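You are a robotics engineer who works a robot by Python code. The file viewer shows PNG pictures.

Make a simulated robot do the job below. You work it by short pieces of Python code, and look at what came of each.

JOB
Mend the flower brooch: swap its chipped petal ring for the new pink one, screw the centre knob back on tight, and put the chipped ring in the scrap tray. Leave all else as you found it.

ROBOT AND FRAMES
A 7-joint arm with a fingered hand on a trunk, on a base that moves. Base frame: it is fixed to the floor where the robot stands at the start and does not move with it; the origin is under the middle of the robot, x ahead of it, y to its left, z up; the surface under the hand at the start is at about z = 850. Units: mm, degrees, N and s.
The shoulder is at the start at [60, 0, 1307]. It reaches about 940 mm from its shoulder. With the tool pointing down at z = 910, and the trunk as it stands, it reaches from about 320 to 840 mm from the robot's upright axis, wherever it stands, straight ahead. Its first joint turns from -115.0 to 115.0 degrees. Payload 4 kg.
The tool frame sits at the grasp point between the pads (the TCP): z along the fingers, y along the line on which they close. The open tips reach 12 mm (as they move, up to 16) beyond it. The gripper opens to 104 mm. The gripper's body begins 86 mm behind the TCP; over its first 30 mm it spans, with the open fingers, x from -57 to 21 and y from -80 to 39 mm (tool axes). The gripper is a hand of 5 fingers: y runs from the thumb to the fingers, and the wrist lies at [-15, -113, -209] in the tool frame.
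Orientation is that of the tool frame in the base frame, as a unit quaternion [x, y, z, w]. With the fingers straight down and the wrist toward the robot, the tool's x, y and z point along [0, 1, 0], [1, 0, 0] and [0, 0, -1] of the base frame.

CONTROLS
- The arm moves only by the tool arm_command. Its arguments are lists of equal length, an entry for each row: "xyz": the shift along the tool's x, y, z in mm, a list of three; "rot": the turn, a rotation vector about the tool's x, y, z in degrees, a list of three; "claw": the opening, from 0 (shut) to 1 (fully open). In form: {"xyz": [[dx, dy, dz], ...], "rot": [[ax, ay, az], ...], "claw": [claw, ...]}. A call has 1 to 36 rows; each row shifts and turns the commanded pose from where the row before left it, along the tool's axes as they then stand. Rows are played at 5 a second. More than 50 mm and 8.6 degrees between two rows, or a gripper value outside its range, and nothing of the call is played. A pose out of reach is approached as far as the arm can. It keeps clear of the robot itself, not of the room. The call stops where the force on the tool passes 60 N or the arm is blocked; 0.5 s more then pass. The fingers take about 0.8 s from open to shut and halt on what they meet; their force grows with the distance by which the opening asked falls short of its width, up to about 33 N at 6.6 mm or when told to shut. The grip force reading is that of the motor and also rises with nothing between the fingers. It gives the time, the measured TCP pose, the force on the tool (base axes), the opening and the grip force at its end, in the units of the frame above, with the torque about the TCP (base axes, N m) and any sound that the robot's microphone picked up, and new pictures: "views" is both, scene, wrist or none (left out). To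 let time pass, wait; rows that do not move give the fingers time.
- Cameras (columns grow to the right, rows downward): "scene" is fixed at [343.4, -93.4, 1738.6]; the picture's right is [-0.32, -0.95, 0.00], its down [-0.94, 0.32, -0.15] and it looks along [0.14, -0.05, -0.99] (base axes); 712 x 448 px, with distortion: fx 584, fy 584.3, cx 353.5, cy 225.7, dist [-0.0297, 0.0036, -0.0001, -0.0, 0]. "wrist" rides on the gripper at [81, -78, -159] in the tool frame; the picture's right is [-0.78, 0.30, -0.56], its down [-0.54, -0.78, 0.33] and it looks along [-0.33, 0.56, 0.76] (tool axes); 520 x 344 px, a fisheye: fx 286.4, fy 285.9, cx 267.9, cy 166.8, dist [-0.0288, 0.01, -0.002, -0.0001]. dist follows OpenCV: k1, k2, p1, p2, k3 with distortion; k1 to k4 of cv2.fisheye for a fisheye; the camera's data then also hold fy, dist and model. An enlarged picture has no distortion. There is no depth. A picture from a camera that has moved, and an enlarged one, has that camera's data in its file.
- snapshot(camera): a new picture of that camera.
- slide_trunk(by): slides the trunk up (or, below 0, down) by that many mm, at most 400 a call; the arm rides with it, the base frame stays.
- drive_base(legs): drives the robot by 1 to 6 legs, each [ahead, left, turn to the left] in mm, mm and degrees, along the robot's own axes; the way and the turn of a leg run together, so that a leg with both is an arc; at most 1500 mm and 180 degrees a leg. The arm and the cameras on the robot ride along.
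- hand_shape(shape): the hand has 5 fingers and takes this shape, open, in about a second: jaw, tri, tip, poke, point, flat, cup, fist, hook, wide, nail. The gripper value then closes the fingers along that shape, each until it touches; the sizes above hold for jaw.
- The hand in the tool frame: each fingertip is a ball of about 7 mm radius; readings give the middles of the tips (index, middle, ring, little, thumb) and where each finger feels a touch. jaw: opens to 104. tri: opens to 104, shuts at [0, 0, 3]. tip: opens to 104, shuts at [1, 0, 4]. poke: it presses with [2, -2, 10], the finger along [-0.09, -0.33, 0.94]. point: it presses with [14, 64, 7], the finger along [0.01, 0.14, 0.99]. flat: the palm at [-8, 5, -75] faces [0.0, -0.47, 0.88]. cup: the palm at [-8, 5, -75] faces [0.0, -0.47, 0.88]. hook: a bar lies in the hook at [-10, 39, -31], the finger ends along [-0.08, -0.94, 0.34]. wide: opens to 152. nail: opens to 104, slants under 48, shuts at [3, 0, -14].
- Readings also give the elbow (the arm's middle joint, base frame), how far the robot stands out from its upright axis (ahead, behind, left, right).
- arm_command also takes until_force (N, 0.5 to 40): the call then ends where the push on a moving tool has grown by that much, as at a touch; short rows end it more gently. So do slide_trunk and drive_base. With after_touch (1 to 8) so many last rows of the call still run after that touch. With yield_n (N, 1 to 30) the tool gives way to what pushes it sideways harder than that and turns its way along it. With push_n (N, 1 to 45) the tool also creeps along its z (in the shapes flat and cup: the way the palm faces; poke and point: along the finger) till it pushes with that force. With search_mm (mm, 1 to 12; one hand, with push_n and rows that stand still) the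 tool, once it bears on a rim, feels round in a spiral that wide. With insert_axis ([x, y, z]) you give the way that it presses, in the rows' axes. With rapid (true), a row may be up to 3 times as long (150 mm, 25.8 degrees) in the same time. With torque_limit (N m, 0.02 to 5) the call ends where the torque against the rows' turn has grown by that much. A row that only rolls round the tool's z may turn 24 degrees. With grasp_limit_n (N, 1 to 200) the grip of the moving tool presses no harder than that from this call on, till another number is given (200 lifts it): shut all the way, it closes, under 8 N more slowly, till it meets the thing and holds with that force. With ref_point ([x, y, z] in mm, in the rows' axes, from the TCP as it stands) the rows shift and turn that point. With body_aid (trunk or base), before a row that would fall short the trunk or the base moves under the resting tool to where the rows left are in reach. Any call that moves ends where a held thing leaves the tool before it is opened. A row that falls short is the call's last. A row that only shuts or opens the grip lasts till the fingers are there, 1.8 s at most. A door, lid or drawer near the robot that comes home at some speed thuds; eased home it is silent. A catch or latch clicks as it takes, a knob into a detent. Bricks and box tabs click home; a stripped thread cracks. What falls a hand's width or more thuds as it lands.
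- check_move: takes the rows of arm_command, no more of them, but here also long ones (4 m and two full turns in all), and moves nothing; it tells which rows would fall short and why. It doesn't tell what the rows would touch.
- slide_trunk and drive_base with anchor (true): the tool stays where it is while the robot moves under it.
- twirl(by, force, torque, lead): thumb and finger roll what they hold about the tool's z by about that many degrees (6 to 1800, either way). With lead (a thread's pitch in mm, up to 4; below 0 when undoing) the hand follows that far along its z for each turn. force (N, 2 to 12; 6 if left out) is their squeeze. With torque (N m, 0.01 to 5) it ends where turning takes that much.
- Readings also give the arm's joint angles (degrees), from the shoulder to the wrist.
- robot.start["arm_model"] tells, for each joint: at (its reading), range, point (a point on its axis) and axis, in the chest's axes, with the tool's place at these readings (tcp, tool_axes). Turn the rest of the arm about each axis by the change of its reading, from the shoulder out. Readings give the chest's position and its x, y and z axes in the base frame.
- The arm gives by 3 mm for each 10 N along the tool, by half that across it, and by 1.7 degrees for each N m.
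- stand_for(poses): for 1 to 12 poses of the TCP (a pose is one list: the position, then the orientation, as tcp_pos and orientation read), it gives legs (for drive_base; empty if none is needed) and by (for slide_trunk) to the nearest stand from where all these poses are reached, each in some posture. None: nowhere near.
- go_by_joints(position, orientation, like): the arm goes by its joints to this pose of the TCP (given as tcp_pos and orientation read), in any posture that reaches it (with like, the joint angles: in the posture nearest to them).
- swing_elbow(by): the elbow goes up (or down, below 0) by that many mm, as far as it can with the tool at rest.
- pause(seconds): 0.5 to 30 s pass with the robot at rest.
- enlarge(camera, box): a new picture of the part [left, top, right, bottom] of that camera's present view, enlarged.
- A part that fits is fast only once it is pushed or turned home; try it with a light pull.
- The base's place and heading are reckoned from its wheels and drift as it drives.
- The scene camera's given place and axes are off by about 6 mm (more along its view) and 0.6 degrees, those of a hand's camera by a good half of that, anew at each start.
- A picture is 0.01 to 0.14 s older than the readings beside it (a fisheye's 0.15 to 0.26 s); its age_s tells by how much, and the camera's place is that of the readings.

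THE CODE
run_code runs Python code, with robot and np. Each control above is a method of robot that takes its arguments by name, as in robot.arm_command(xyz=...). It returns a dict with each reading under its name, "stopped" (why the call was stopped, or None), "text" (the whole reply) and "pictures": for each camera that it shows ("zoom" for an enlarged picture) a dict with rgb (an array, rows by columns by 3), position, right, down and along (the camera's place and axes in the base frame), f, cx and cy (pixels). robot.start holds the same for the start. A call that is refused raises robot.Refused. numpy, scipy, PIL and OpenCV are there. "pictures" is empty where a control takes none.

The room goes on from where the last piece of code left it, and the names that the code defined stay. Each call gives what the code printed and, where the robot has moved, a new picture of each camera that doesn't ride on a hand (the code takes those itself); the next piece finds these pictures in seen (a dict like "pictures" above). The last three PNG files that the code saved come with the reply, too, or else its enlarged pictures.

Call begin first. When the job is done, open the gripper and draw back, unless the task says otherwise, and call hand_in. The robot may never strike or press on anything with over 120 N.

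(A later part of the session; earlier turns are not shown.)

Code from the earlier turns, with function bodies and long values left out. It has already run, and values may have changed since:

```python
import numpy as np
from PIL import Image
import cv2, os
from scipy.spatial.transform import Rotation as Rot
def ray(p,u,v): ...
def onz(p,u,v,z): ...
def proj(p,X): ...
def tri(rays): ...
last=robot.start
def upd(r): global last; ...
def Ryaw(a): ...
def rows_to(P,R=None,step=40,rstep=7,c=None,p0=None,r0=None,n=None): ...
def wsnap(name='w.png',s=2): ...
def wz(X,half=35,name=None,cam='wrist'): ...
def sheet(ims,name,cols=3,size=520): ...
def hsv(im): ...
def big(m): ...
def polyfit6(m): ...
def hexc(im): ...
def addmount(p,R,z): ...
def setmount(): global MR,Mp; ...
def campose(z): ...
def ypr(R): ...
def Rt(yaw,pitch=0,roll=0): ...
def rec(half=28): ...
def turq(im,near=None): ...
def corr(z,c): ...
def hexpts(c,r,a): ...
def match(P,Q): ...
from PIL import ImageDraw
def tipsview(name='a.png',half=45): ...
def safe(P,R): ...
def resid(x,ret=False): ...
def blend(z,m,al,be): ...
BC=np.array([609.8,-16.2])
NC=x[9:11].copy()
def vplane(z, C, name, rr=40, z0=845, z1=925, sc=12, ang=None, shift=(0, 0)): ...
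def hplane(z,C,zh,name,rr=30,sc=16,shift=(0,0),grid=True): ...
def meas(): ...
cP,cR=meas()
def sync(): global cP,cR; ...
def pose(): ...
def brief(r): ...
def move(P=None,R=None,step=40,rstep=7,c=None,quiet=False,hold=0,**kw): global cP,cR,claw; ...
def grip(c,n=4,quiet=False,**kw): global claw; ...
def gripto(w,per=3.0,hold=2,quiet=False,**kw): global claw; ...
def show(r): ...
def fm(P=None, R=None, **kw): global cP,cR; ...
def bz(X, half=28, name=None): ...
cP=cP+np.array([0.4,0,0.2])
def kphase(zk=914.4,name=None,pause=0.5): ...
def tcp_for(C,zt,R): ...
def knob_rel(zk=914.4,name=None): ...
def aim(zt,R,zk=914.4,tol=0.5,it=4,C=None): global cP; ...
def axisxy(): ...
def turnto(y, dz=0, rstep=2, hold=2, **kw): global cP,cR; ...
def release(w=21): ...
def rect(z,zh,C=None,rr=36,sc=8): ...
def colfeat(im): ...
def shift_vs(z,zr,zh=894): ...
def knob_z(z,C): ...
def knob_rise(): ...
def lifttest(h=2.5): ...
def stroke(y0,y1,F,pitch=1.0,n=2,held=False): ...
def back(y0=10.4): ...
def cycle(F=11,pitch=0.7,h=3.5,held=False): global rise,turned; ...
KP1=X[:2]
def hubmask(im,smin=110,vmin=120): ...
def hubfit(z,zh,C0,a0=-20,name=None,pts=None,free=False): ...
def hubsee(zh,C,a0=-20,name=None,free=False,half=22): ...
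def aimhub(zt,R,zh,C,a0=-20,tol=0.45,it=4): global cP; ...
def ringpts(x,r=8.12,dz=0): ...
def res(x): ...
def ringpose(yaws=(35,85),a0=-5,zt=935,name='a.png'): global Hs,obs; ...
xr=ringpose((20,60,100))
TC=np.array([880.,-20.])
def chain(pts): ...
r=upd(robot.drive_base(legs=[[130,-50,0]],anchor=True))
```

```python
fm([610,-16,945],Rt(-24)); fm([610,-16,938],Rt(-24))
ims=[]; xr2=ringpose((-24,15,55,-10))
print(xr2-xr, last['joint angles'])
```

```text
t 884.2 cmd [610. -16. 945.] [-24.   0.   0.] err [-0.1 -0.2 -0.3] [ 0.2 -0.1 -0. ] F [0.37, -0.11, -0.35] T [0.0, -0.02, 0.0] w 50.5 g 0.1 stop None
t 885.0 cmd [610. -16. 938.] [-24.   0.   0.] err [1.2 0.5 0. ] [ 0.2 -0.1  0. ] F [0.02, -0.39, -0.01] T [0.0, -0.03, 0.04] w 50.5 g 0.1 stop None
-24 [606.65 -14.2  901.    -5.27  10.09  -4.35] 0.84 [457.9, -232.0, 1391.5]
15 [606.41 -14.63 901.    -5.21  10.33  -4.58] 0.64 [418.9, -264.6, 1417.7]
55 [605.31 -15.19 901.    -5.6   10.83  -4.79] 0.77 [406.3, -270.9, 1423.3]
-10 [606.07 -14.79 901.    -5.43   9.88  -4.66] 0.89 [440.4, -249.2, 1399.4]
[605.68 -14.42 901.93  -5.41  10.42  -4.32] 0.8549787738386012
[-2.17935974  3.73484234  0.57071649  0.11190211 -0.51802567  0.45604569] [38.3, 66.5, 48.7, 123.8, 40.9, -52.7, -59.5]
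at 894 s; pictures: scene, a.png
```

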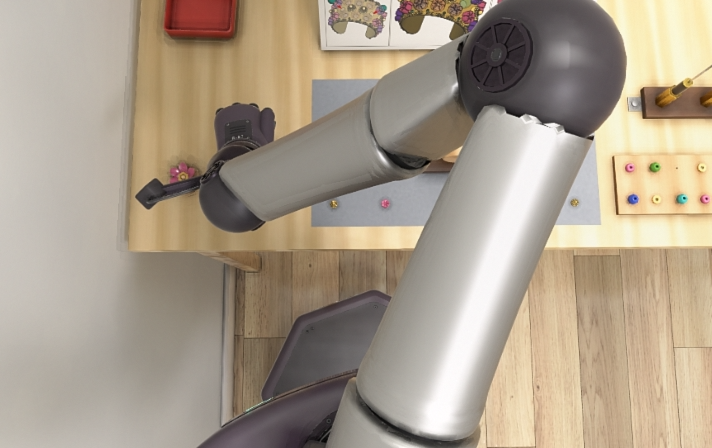

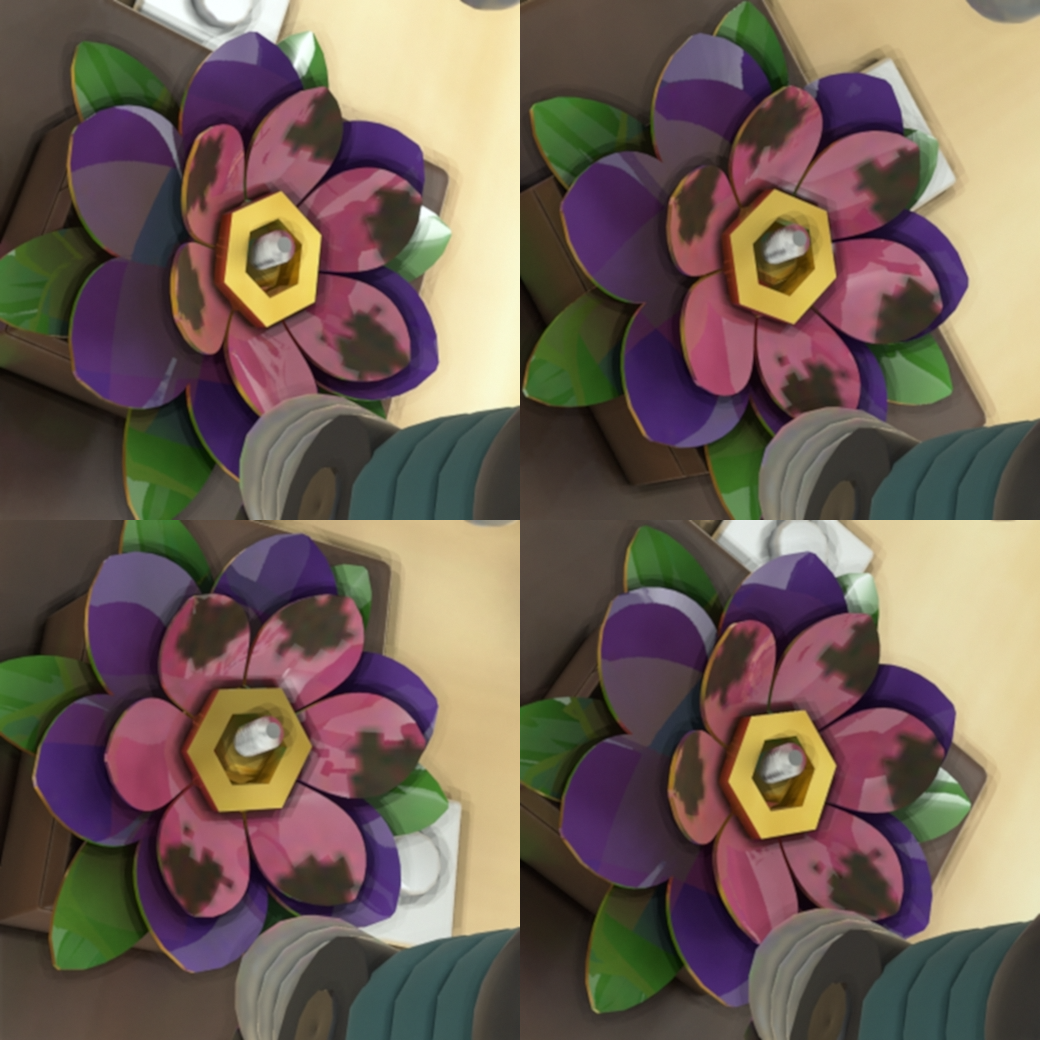

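```python
SH=np.array([-2.15,3.7]); BC=BC+SH; NC=NC+SH; KP1=KP1+SH; TC=np.array([883.5,-18.3])+SH
xr=xr2.copy(); xr[2]=901.8; HC=xr[:2].copy()
OFF=np.array([0.,0.0,0.]); Rg=Rt(-22,-2)
RC=np.array([605.4,-15.1])+1.0*Rg.apply([1,0,0])[:2]
gripto(46,per=2)
fm(tcp_for(RC,926,Rg),Rg)
for it in range(3):
    r=move(tcp_for(RC,920,Rg),Rg,step=3,hold=2,quiet=True); p,_=meas(); cP[2]+=0.25*(p[2]-cP[2])
    x,t,rms,z=hubsee(xr[2],HC,a0=-5); d=x[:2]-HC
    if np.linalg.norm(d)<0.5 or rms>2: break
    cP[:2]-=0.6*d
for zt in (912,909,906.8):
    r=move(tcp_for(RC,zt,Rg),Rg,step=1.5,hold=3); 
    if r['mean force'][2]>1.5: break
show(r); x,t,rms,z=hubsee(xr[2],HC,a0=-5)
zo=bz([BC[0],BC[1],903],40,'b.png')
```

```text
t 895.0 c 46.0 w 45.4 g 0.0 I [0.2, 30.2, 3.8] T [-0.4, -30.8, 2.7] F [-0.18, -0.02, -0.22] T [0.03, -0.02, -0.01] {} None
t 895.9 cmd [605.8 -14.2 926. ] [-22.  -2.   0.] err [-1.1 -0.2 -0. ] [-0.1  0.1  0.2] F [-0.26, -1.05, 0.2] T [0.01, -0.05, 0.01] w 45.7 g 0.1 stop None
  hub [604.96 -13.72 901.8   -5.14  10.8   -4.28] rms 0.61 rad 7.73 in tool [ 0.12 -1.56 18.27]
  hub [606.4  -13.86 901.8   -5.21  10.68  -4.25] rms 0.72 rad 7.76 in tool [ 0.53 -0.17 18.23]
  hub [605.28 -13.73 901.8   -5.1   10.81  -4.3 ] rms 0.52 rad 7.72 in tool [ 0.23 -1.26 18.14]
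t 901.6 cmd [605.8 -14.2 912. ] [-22.  -2.   0.] err [0.7 0.1 0.2] [-0.1 -0.   0.1] F [-0.13, 0.26, -0.23] T [0.01, -0.03, 0.0] w 45.7 g 0.0 stop None
t 902.7 cmd [605.8 -14.2 909. ] [-22.  -2.   0.] err [-0.7  1.5  0.6] [-0.1  0.   0.1] F [0.41, -0.13, -0.28] T [0.0, -0.03, -0.02] w 45.7 g 0.0 stop None
t 903.8 cmd [605.8 -14.2 906.8] [-22.  -2.   0.] err [1.6 1.2 0.3] [-0.1  0.   0.1] F [0.13, 0.02, -0.31] T [0.0, 0.02, 0.0] w 45.7 g 0.0 stop None
t 903.8 c 46.0 w 45.7 g 0.0 I [0.2, 30.2, 3.8] T [-0.4, -30.8, 2.7] F [0.13, 0.02, -0.31] T [0.0, 0.02, 0.0] {} None
  hub [605.1  -14.26 901.8   -4.97  11.17  -4.32] rms 0.57 rad 7.67 in tool [-0.33 -0.76  4.98]
at 904 s; pictures: scene, b.png
```

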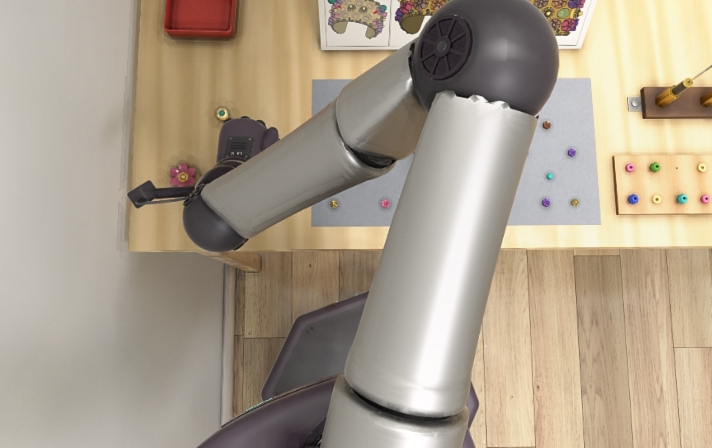

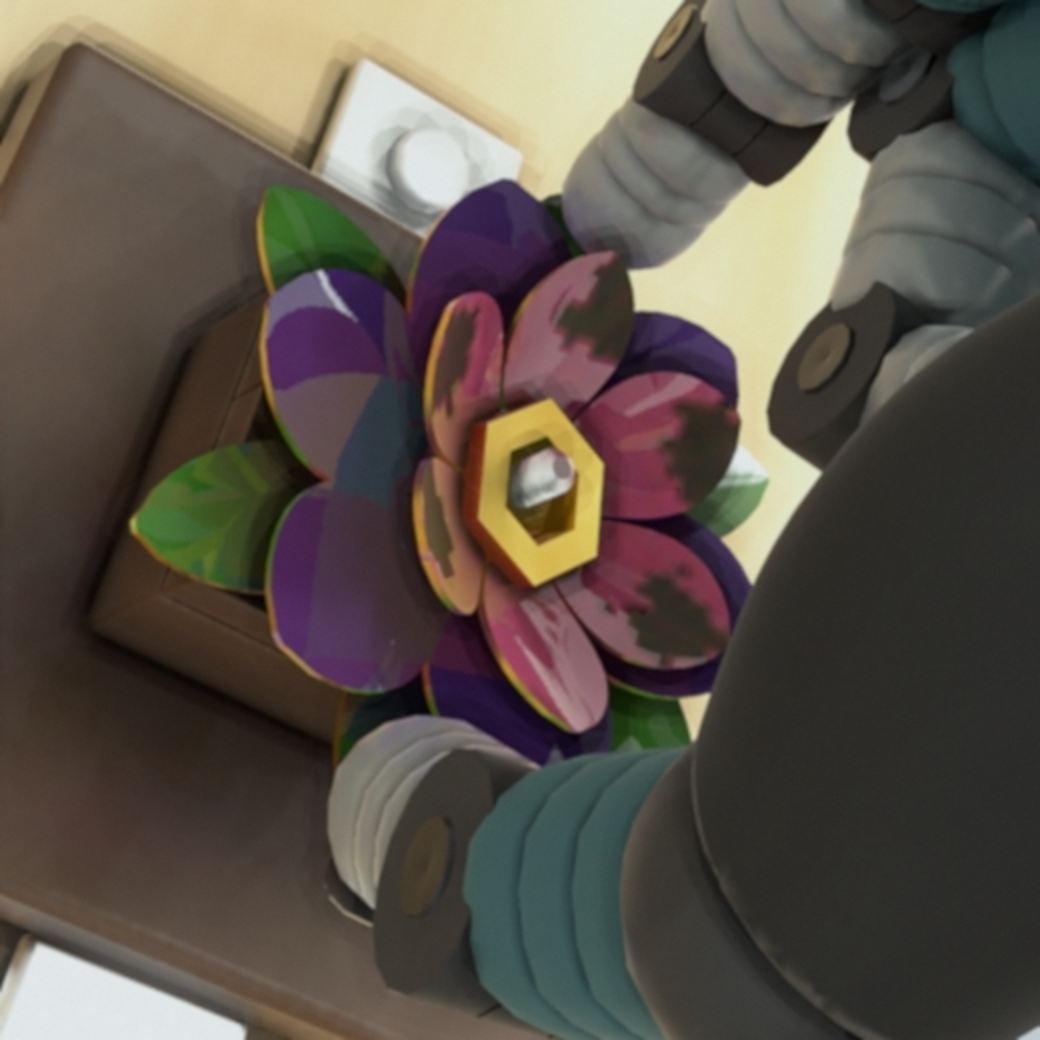

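```python
r=move(cP+cR.apply([0,0.8,0.6]),hold=2)
ims=[]
for wd in (40,37,34,31):
    r=gripto(wd,per=0.7,hold=3,grasp_limit_n=3); x,t,rms,z=hubsee(xr[2],HC,a0=0)
    ims.append(bz([BC[0],BC[1],903],36)['rgb'])
    if r['stopped']: break
sheet(ims,'a.png',2)
```

```text
t 905.0 cmd [606.5 -14.5 906.2] [-22.  -2.   0.] err [0.6 1.1 0.4] [-0.1  0.1  0.2] F [0.34, 0.08, 0.22] T [0.01, -0.01, 0.01] w 45.7 g 0.2 stop None
t 907.6 c 40.0 w 41.2 g 0.0 I [0.2, 27.8, 2.9] T [0.0, -29.0, 2.8] F [-0.01, -0.06, 0.09] T [-0.03, 0.0, -0.01] {} None
  hub [606.09 -14.12 901.8   -5.1   11.21  -4.95] rms 0.43 rad 7.67 in tool [ 0.16 -0.7   4.41]
t 909.9 c 37.0 w 37.5 g 0.1 I [1.0, 26.4, 3.8] T [0.2, -26.7, 3.0] F [0.08, 0.07, 0.25] T [-0.02, 0.01, -0.01] {} None
  hub [605.61 -13.18 901.8   -1.13   2.63 -10.63] rms 0.49 rad 8.17 in tool [ 0.86 -1.5   4.38]
t 912.3 c 34.0 w 31.4 g 0.0 I [-0.2, 24.1, 3.3] T [-0.7, -26.4, 3.0] F [-0.1, -0.2, 0.99] T [0.02, 0.02, 0.0] {'touch': [[2.1, 23.0, 10.6], None, None, None, [0.6, -21.1, 8.9]]} None
  hub [604.7  -13.45 901.8    4.    -0.97 -25.94] rms 6.47 rad 8.28 in tool [ 0.27 -2.24  4.35]
t 914.7 c 31.0 w 32.7 g 0.1 I [0.1, 23.2, 4.3] T [0.3, -23.6, 3.2] F [-0.43, 0.11, 1.59] T [-0.02, 0.01, 0.01] {'touch': [[-1.1, 22.8, 10.7], None, None, None, [0.1, -20.6, 8.3]]} None
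  hub [605.46 -13.37 901.8    3.78  -0.2  -15.83] rms 0.94 rad 8.35 in tool [ 0.63 -1.56  4.38]
at 915 s; pictures: scene, a.png
```

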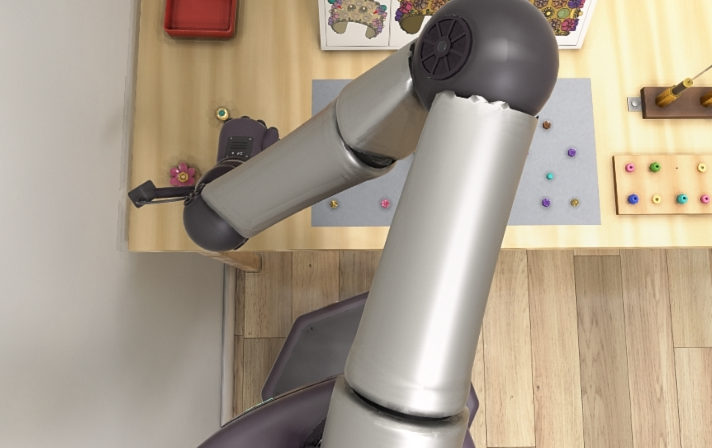

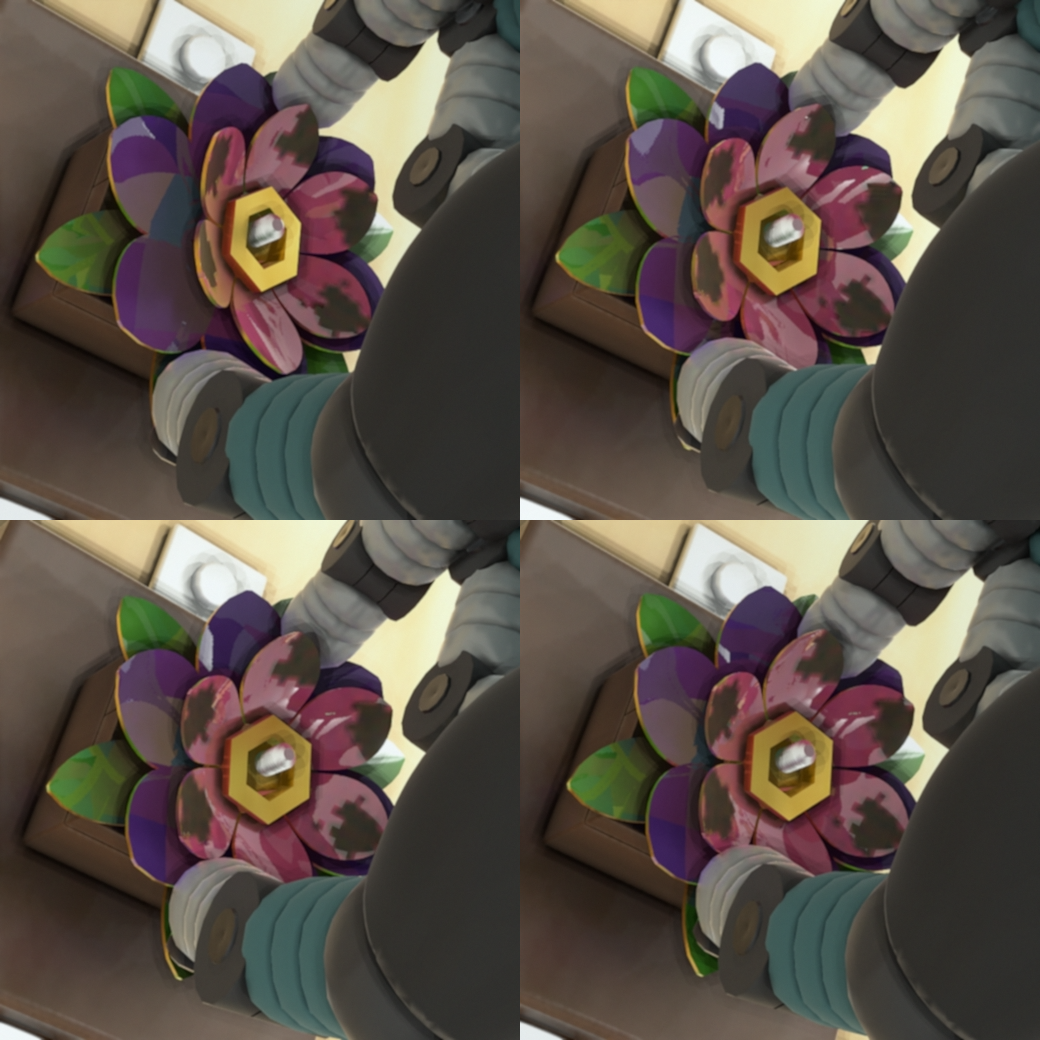

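```python
r=gripto(44,per=0.8,hold=2)
fm(cP+[0,0,20],step=3); x,t,rms,z=hubsee(901.8,HC,a0=0,name='c.png')
fm([600,-20,1000],Rt(10))
r=upd(robot.hand_shape(shape='nail')); claw=1.0
ims=[]
for wd in (60,47,40,33,25):
    r=gripto(wd,per=3,hold=3); upd(robot.pause(seconds=0.5)); ims.append(bz(cP+cR.apply([0,0,-8]),50)['rgb'])
sheet(ims,'a.png',3)
```

```text
t 919.2 c 44.0 w 42.0 g 0.1 I [-0.2, 28.7, 4.1] T [-1.0, -28.6, 3.2] F [-0.29, -0.16, 0.61] T [-0.02, 0.02, -0.03] {} None
t 921.1 cmd [606.5 -14.5 926.2] [-22.  -2.   0.] err [0.4 1.1 0.1] [-0.1 -0.1  0.2] F [0.12, -0.09, 0.17] T [-0.02, -0.02, -0.05] w 42.0 g 0.0 stop None
  hub [605.96 -13.38 901.8    3.23   0.85 -14.03] rms 0.52 rad 8.31 in tool [ 0.51 -1.8  24.41]
t 923.1 cmd [ 600.  -20. 1000.] [10.  0.  0.] err [0.3 0.4 0.8] [-0.2 -0.  -0.2] F [-0.02, 0.98, 0.18] T [-0.01, 0.0, 0.01] w 41.9 g 0.0 stop None
t 954.4 c 60.0 w 64.2 g 3.1 I [0.2, 35.7, -0.5] T [-0.3, -36.4, -3.0] F [0.03, -0.01, 0.03] T [-0.01, 0.0, 0.04] {} None
t 963.1 c 47.0 w 52.8 g 3.0 I [0.4, 30.2, -10.1] T [-0.1, -31.3, -11.0] F [0.02, -0.04, -0.03] T [-0.02, -0.04, 0.03] {} None
t 970.8 c 40.0 w 40.7 g 0.1 I [1.0, 26.1, -14.0] T [0.5, -28.2, -15.0] F [0.03, -0.1, 0.01] T [-0.01, -0.02, 0.01] {} None
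t 972.9 c 33.0 w 33.2 g 0.0 I [2.6, 23.1, -14.2] T [0.4, -25.1, -15.2] F [-0.12, 0.02, 0.0] T [-0.04, -0.01, 0.0] {} None
t 975.1 c 25.0 w 25.0 g 0.1 I [1.4, 19.6, -13.6] T [1.7, -20.1, -15.2] F [0.03, 0.1, 0.11] T [0.0, -0.01, -0.01] {} None
at 976 s; pictures: scene, c.png, a.png
```

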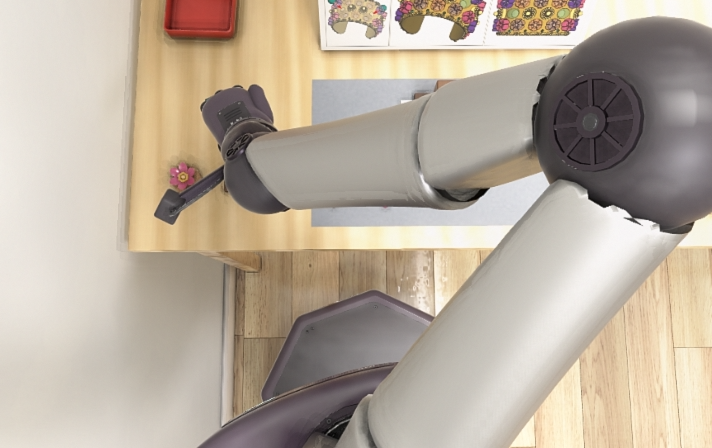

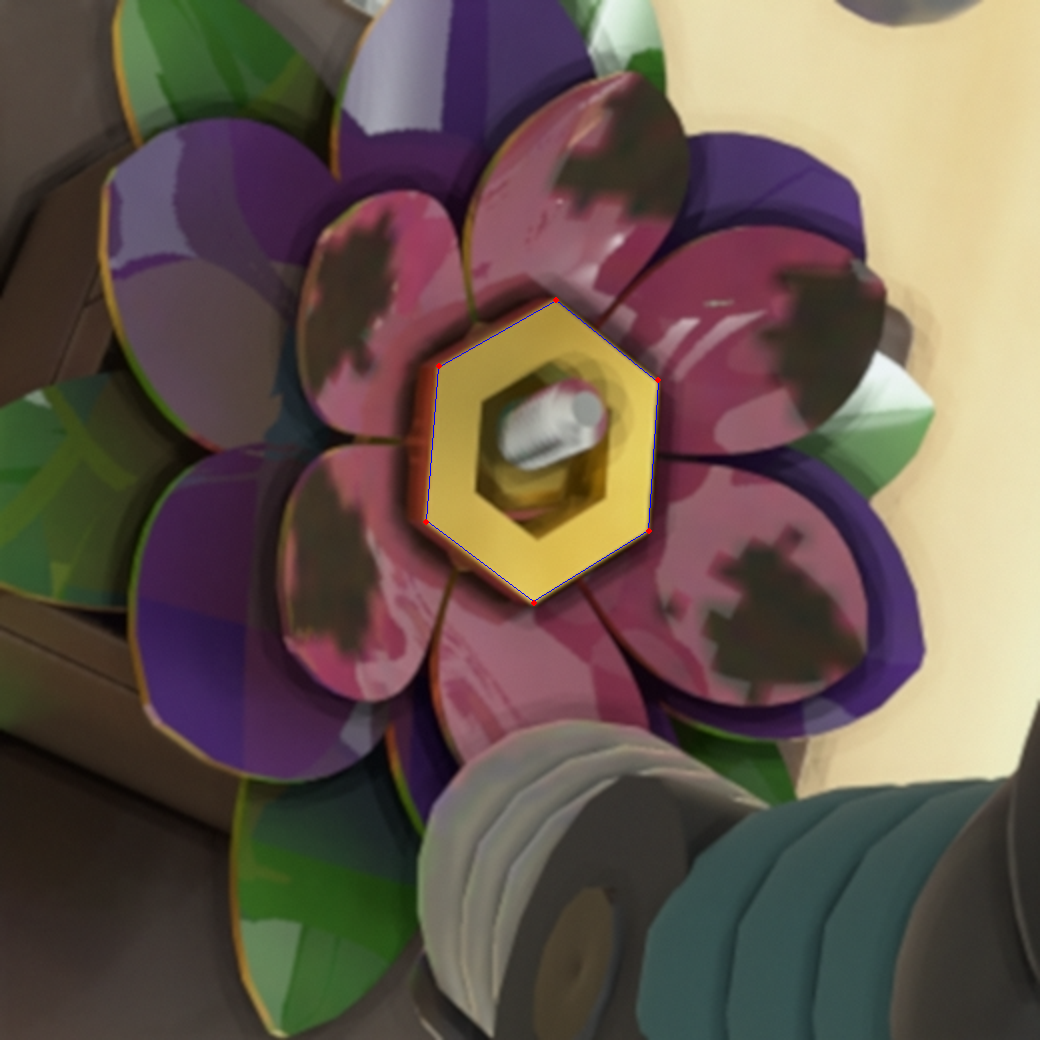

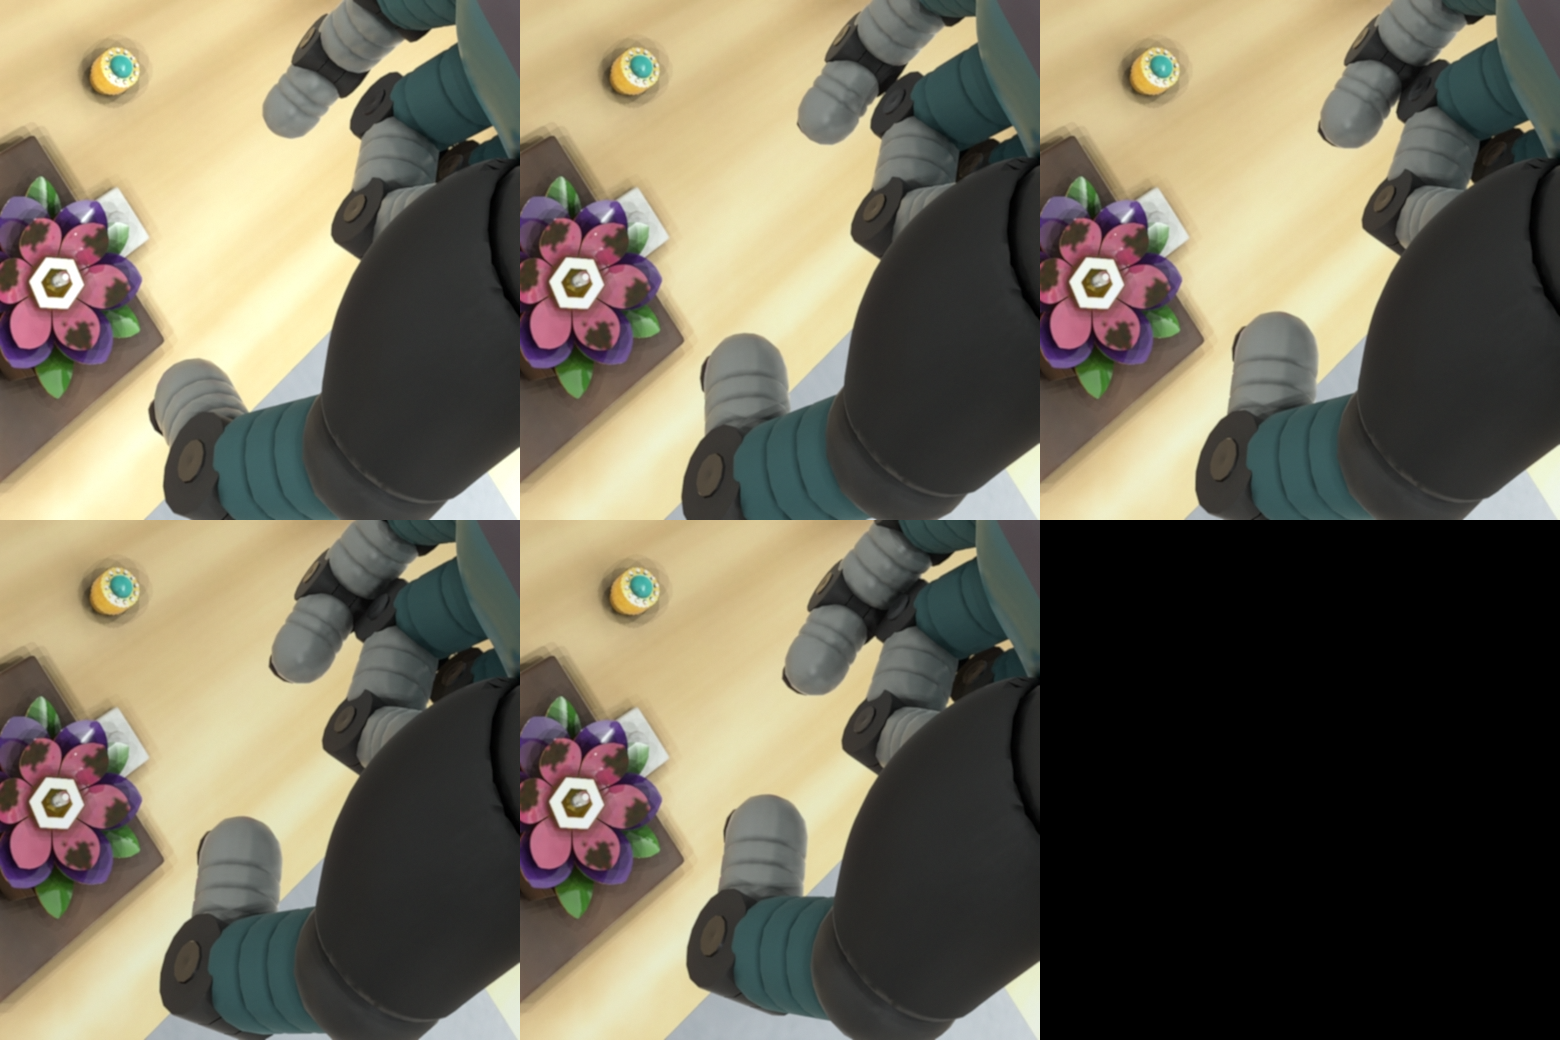

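```python
gripto(33,per=3,quiet=True)
print(robot.check_move(**chain([([560,-80,1120],Rt(10)),([540,-110,1150],Rt(0,0,90))]))['text'])
fm([560,-80,1120],Rt(10)); r=fm([540,-110,1150],Rt(0,0,90)); print(r['joint angles'],r['elbow']); upd(robot.pause(seconds=0.5))
def handprofile(name):
    z=wz(cP+cR.apply([0,0,-14]),34,cam='scene'); sc=12
    ys=np.arange(-45*sc,45*sc)/sc; zs=np.arange(-45*sc,18*sc)/sc
    T=np.stack([0*ys[None,:]+0*zs[:,None],ys[None,:]+0*zs[:,None],zs[:,None]+0*ys[None,:]],-1)
    X=cP+T@cR.as_matrix().T-z['position']
    u=z['f']*(X@z['right'])/(X@z['along'])+z['cx']; v=z['f']*(X@z['down'])/(X@z['along'])+z['cy']
    I=Image.fromarray(cv2.remap(z['rgb'],u.astype('f4'),v.astype('f4'),cv2.INTER_CUBIC)); D=ImageDraw.Draw(I,'RGBA')
    for t in range(-45,46,5): D.line([(t+45)*sc,0,(t+45)*sc,2000],fill=(0,0,255,50)); D.line([0,(t+45)*sc,2000,(t+45)*sc],fill=(0,0,255,50))
    for t in (last['fingertips'][0],last['fingertips'][4]): D.ellipse([(t[1]+38)*sc,(t[2]+38)*sc,(t[1]+52)*sc,(t[2]+52)*sc],outline='red')
    I.save(name)
handprofile('a.png'); show(last)
```

```text
every row is in reach
fingertips at the last pose, as now bent (base frame): [[563.0, -124.0, 1153.0], [536.0, -157.0, 1142.0], [533.0, -165.0, 1126.0], [532.0, -172.0, 1114.0], [515.0, -125.0, 1153.0]]
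t 978.3 cmd [ 560.  -80. 1120.] [10.  0.  0.] err [0.  0.2 1.4] [-0.2 -0.  -0.2] F [-0.66, -0.02, 0.72] T [0.0, 0.0, -0.02] w 32.8 g 0.1 stop None
t 982.0 cmd [ 540. -110. 1150.] [ 0.  0. 90.] err [ 0.  -0.5  0.7] [0.2 0.  0.1] F [-0.1, 0.05, 0.06] T [0.01, 0.01, -0.01] w 32.8 g 0.1 stop None
[77.4, 59.2, 32.9, 114.0, 61.1, 69.7, -67.8] [254.4, -340.8, 1438.2]
t 982.5 c 33.0 w 32.8 g 0.0 I [2.6, 23.2, -14.6] T [1.7, -24.7, -15.5] F [0.14, 0.36, 0.08] T [0.02, -0.01, 0.02] {} None
at 983 s; pictures: scene, a.png
```

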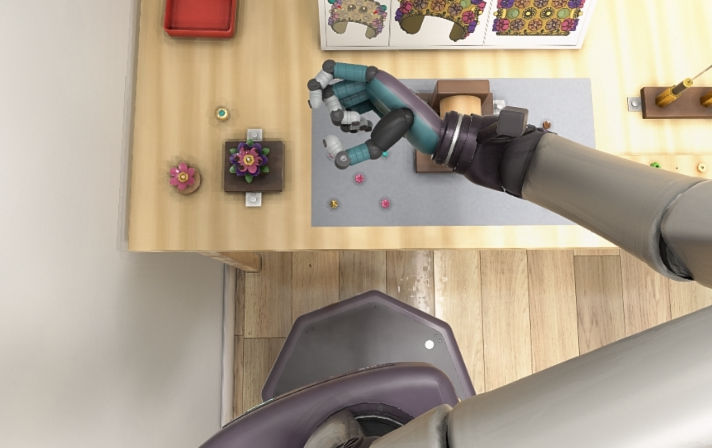

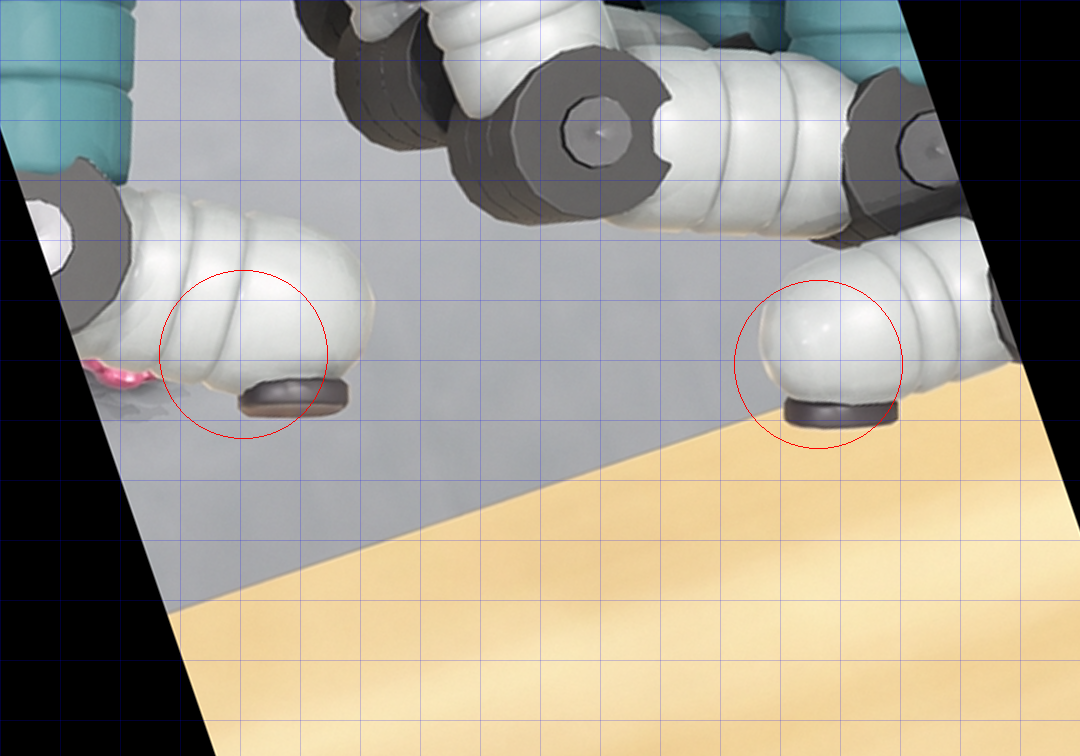

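```python
fm([560,-80,1120],Rt(10)); 
r=upd(robot.arm_command(xyz=[[0,0,0]],rot=[[0,0,0]],claw=[0.4],grasp_limit_n=200))
r=upd(robot.hand_shape(shape='tip')); claw=1.0
gripto(30,per=5); gripto(13,per=2)
Rp=Rt(3,32)
print(robot.check_move(**chain([([620,-12,990],Rt(3,10)),([640,-12,950],Rp),([622,-12,912],Rp)]))['text'])
fm([620,-12,990],Rt(3,10)); r=fm([640,-12,950],Rp); print(r['joint angles'],r['elbow'])
x,t,rms,z=hubsee(901.8,HC,a0=0,name='c.png')
```

```text
t 986.9 cmd [ 560.  -80. 1120.] [10.  0.  0.] err [1.  0.3 0.2] [-0.2 -0.1  0.1] F [0.06, 0.04, 0.15] T [-0.02, -0.01, 0.0] w 32.8 g 0.1 stop None
t 993.4 c 30.0 w 32.2 g 0.0 I [0.0, 21.5, 3.7] T [-0.1, -22.8, 3.5] F [0.02, -0.14, -0.14] T [0.01, 0.0, 0.04] {} None
t 996.1 c 13.0 w 12.3 g 0.0 I [-0.3, 14.1, 4.3] T [-0.1, -13.3, 2.4] F [0.15, 0.14, -0.18] T [-0.02, -0.03, 0.01] {} None
every row is in reach
fingertips at the last pose, as now bent (base frame): [[631.0, -12.0, 901.0], [644.0, -20.0, 954.0], [646.0, -36.0, 962.0], [650.0, -48.0, 969.0], [609.0, -13.0, 916.0]]
t 997.6 cmd [620. -12. 990.] [ 3. 10. -0.] err [-0.8  1.7 -0.2] [ 0.   0.2 -0.1] F [0.49, -0.36, -0.58] T [-0.01, -0.04, -0.02] w 12.4 g 0.0 stop None
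t 999.2 cmd [640. -12. 950.] [ 3. 32. -0.] err [-0.6 -1.7  1.2] [0.1 0.1 0.1] F [0.24, 0.03, 0.31] T [0.0, 0.02, 0.0] w 12.4 g 0.1 stop None
[24.1, 58.5, 36.8, 95.2, 127.9, -39.1, -143.6] [460.0, -168.8, 1442.2]
  hub [605.99 -13.64 901.8    3.54   0.37 -13.48] rms 0.76 rad 7.92 in tool [ 0.55 -2.99 59.09]
at 1000 s; pictures: scene, c.png
```

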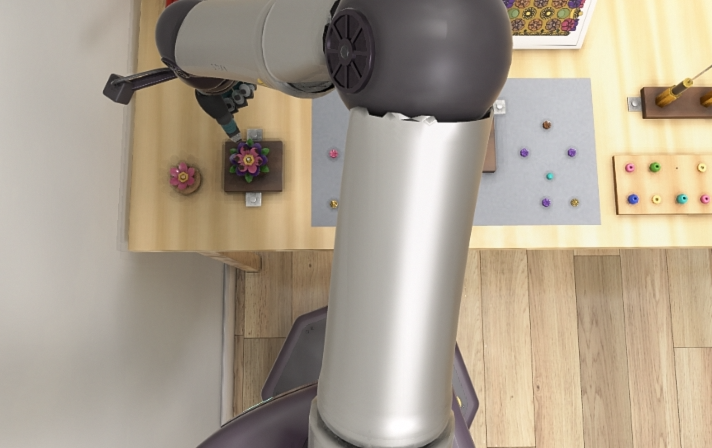

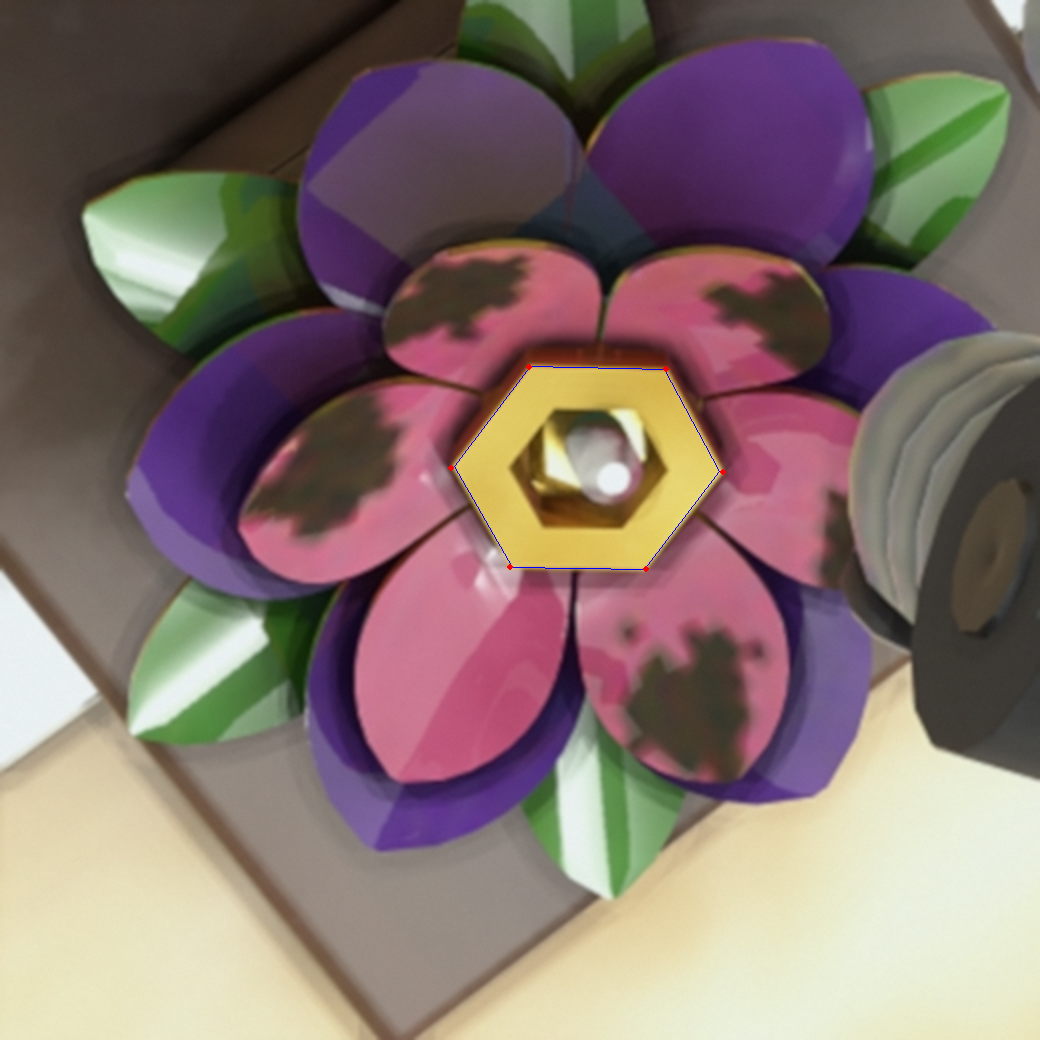

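```python
xr=np.array([606.0,-13.5,901.8,3.4,0.6,-13.8]); HC=xr[:2].copy()
def ringT(x): return Rot.from_rotvec(np.radians([x[4],x[5],0]))*Rot.from_euler('z',x[3],degrees=True)
Pp=ringT(xr).apply([17.5,0,4.0])+xr[:3]; print(Pp, ringT(xr).apply([20.7,0,6.3])+xr[:3])
ty=Rp.apply([0,1,0]); tz=Rp.apply([0,0,1])
Istar=Pp+9.0*ty
def tcpI(I,w): return I-(w/2+7.3)*ty-4.1*tz
print(Istar)
fm(tcpI(Istar+[8,0,22],12.4),Rp,step=10)
for it in range(3):
    r=move(tcpI(Istar+[6,0,14],12.4),Rp,step=3,hold=2,quiet=True); p,_=meas(); cP[2]+=0.25*(p[2]-cP[2])
    x,t,rms,z=hubsee(xr[2],HC,a0=0); d=x[:2]-HC; print((p-cP).round(1))
    if np.linalg.norm(d)<0.5 or rms>2: break
    cP[:2]-=0.6*d
for off in ([4.5,0,8],[3.5,0,4],[1.5,0,1.2]):
    r=move(tcpI(Istar+off,12.4),Rp,step=1.5,hold=3); show(r)
    if 'touch' in r: break
upd(robot.pause(seconds=0.5))
zo=bz(Pp,36,'b.png')
zs=wz(Pp,22,'a.png',cam='scene')
```

```text
[622.00952179 -12.5256026  909.8619949 ] [624.5628273  -12.36369446 912.85939656]
[629.63149467 -12.12615193 905.09272152]
t 1000.5 cmd [628.4 -12.6 937.7] [ 3. 32. -0.] err [ 0.1  0.3 -1.6] [ 0.3 -0.   0.3] F [0.34, -0.02, -0.31] T [-0.01, 0.0, 0.04] w 12.4 g 0.1 stop None
  hub [606.59 -12.72 901.8    2.78  12.62  -6.08] rms 4.25 rad 7.65 in tool [ 0.93 -2.04 34.01]
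[-0.2 -0.2 -0.5]
t 1003.8 cmd [624.9 -12.6 923.7] [ 3. 32. -0.] err [-0.1 -0.3 -0.8] [0.2 0.1 0.2] F [0.17, -0.16, 0.08] T [-0.03, -0.01, -0.01] w 12.4 g 0.0 stop None
t 1003.8 c 13.0 w 12.4 g 0.0 I [-0.3, 14.1, 4.3] T [-0.5, -14.1, 2.8] F [0.17, -0.16, 0.08] T [-0.03, -0.01, -0.01] {} None
t 1005.1 cmd [623.9 -12.6 919.7] [ 3. 32. -0.] err [ 0.7 -0.3  1. ] [0.2 0.1 0.1] F [0.47, -0.28, 0.07] T [0.0, 0.02, 0.01] w 12.4 g 0.1 stop None
t 1005.1 c 13.0 w 12.4 g 0.1 I [-0.3, 14.1, 4.3] T [-0.5, -14.1, 2.8] F [0.47, -0.28, 0.07] T [0.0, 0.02, 0.01] {} None
t 1006.4 cmd [621.9 -12.6 916.9] [ 3. 32. -0.] err [ 0.7 -0.1  0.5] [ 0.2 -0.   0.2] F [-0.3, -0.09, 0.06] T [0.02, -0.04, 0.0] w 12.4 g 0.1 stop None
t 1006.4 c 13.0 w 12.4 g 0.1 I [-0.3, 14.1, 4.3] T [-0.5, -14.1, 2.8] F [-0.3, -0.09, 0.06] T [0.02, -0.04, 0.0] {} None
at 1007 s; pictures: scene, b.png, a.png
```

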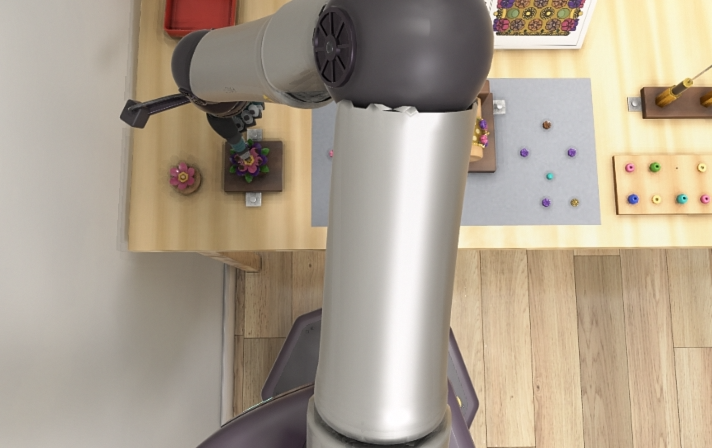

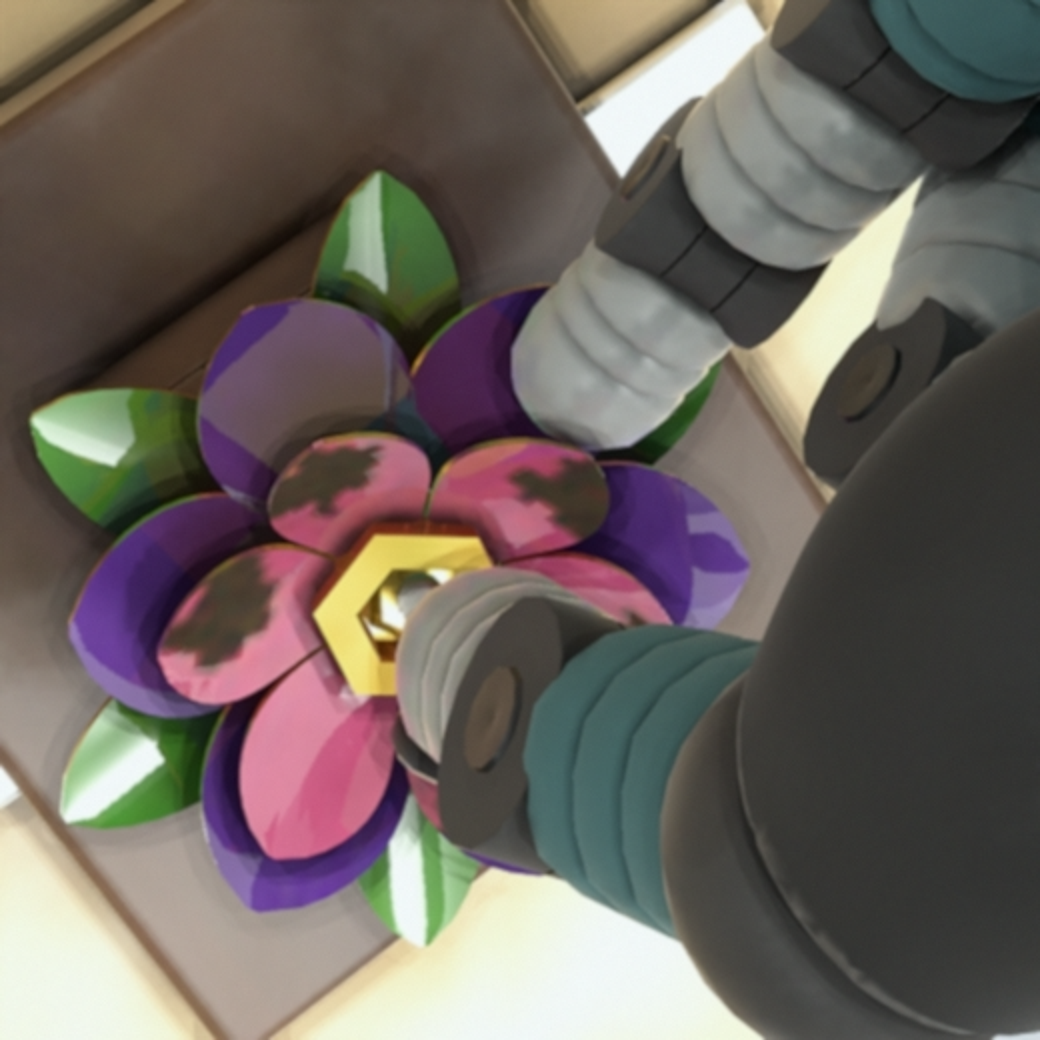

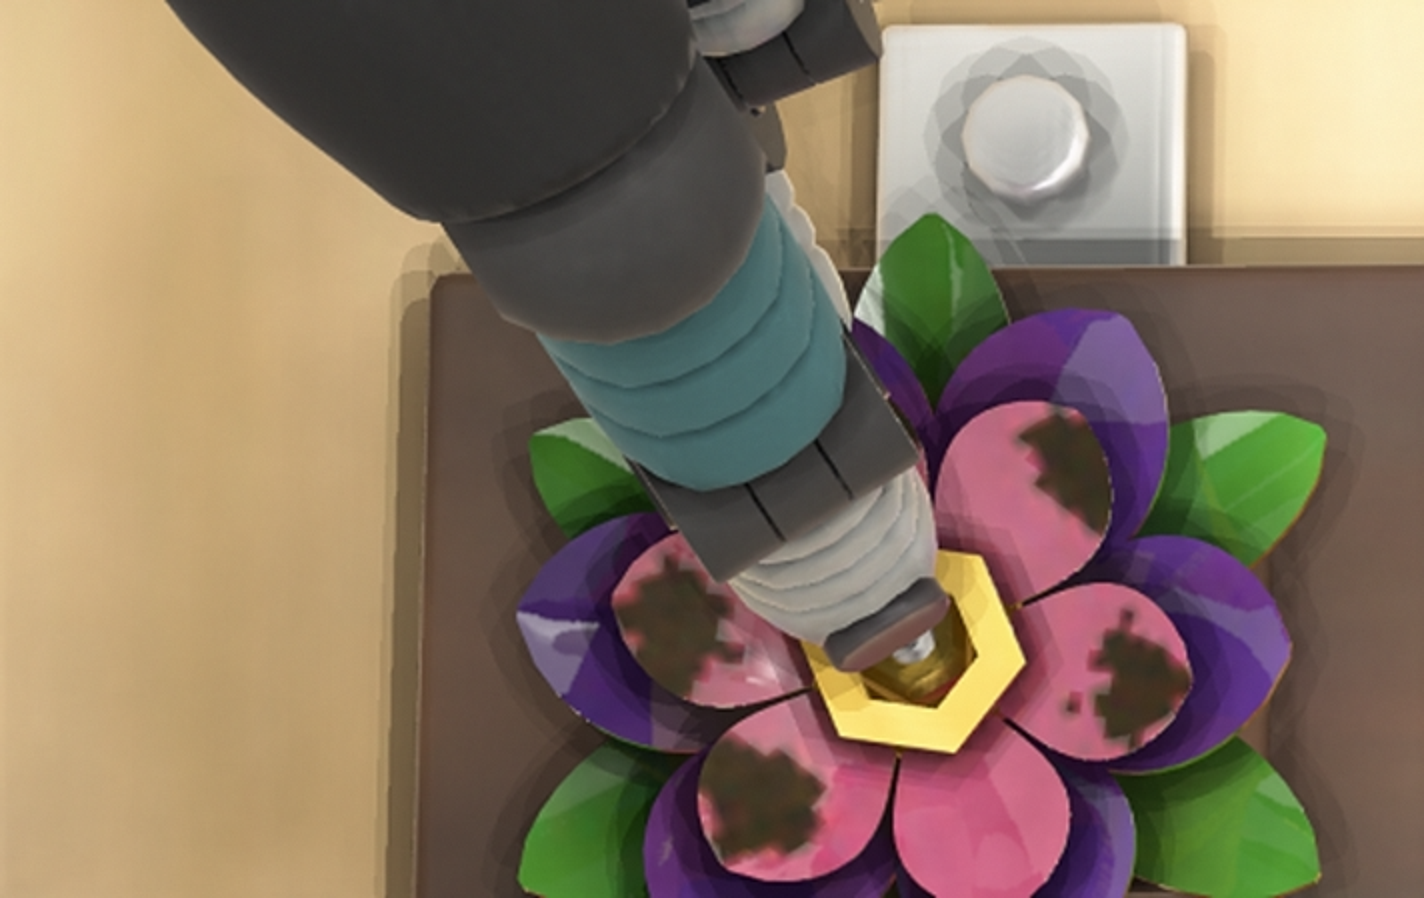

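```python
I1=Istar-0.8*ty+0.7*tz
r=move(tcpI(I1,12.4),Rp,step=1.0,hold=3); show(r)
def closeI(I,w0,w1,n,F,hold=3):
    global cP,claw
    P1=tcpI(I,w1); rows=rows_to(P1,cR,n=n); rows['claw']=[float((w0+(w1-w0)*(i+1)/n)/104) for i in range(n)]
    for k in range(hold): rows['xyz'].append([0,0,0]);rows['rot'].append([0,0,0]);rows['claw'].append(w1/104)
    r=upd(robot.arm_command(**rows,grasp_limit_n=F)); claw=w1/104
    if r['stopped']: sync()
    else: cP=P1
    show(r); return r
r=closeI(I1,13,5,12,4); upd(robot.pause(seconds=0.5)); a=bz(Pp,36)['rgb']
r=closeI(I1-0.5*ty,5,0,8,4,hold=5); upd(robot.pause(seconds=0.5)); b=bz(Pp,36)['rgb']
sheet([a,b],'a.png',2)
```

```text
t 1008.2 cmd [619.3 -12.7 915.6] [ 3. 32. -0.] err [ 0.9 -0.7  0.2] [0.1 0.  0.2] F [0.08, -0.13, 0.41] T [0.03, 0.0, -0.04] w 12.4 g 0.0 stop None
t 1008.2 c 13.0 w 12.4 g 0.0 I [-0.3, 14.1, 4.3] T [-0.5, -14.1, 2.8] F [0.08, -0.13, 0.41] T [0.03, 0.0, -0.04] {} None
t 1011.4 c 5.0 w 4.3 g 0.1 I [1.2, 8.8, 4.0] T [-0.3, -10.6, 2.8] F [-0.3, 0.15, 0.21] T [0.01, 0.02, 0.01] {} None
t 1014.8 c 0.0 w 0.0 g 4.1 I [2.1, 4.7, 5.9] T [0.1, -7.2, 2.6] F [0.6, 0.16, 1.24] T [0.02, 0.0, -0.03] {'touch': [[0.9, -1.1, 4.2], None, None, None, [1.1, -1.5, 5.0]]} None
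at 1015 s; pictures: scene, a.png
```

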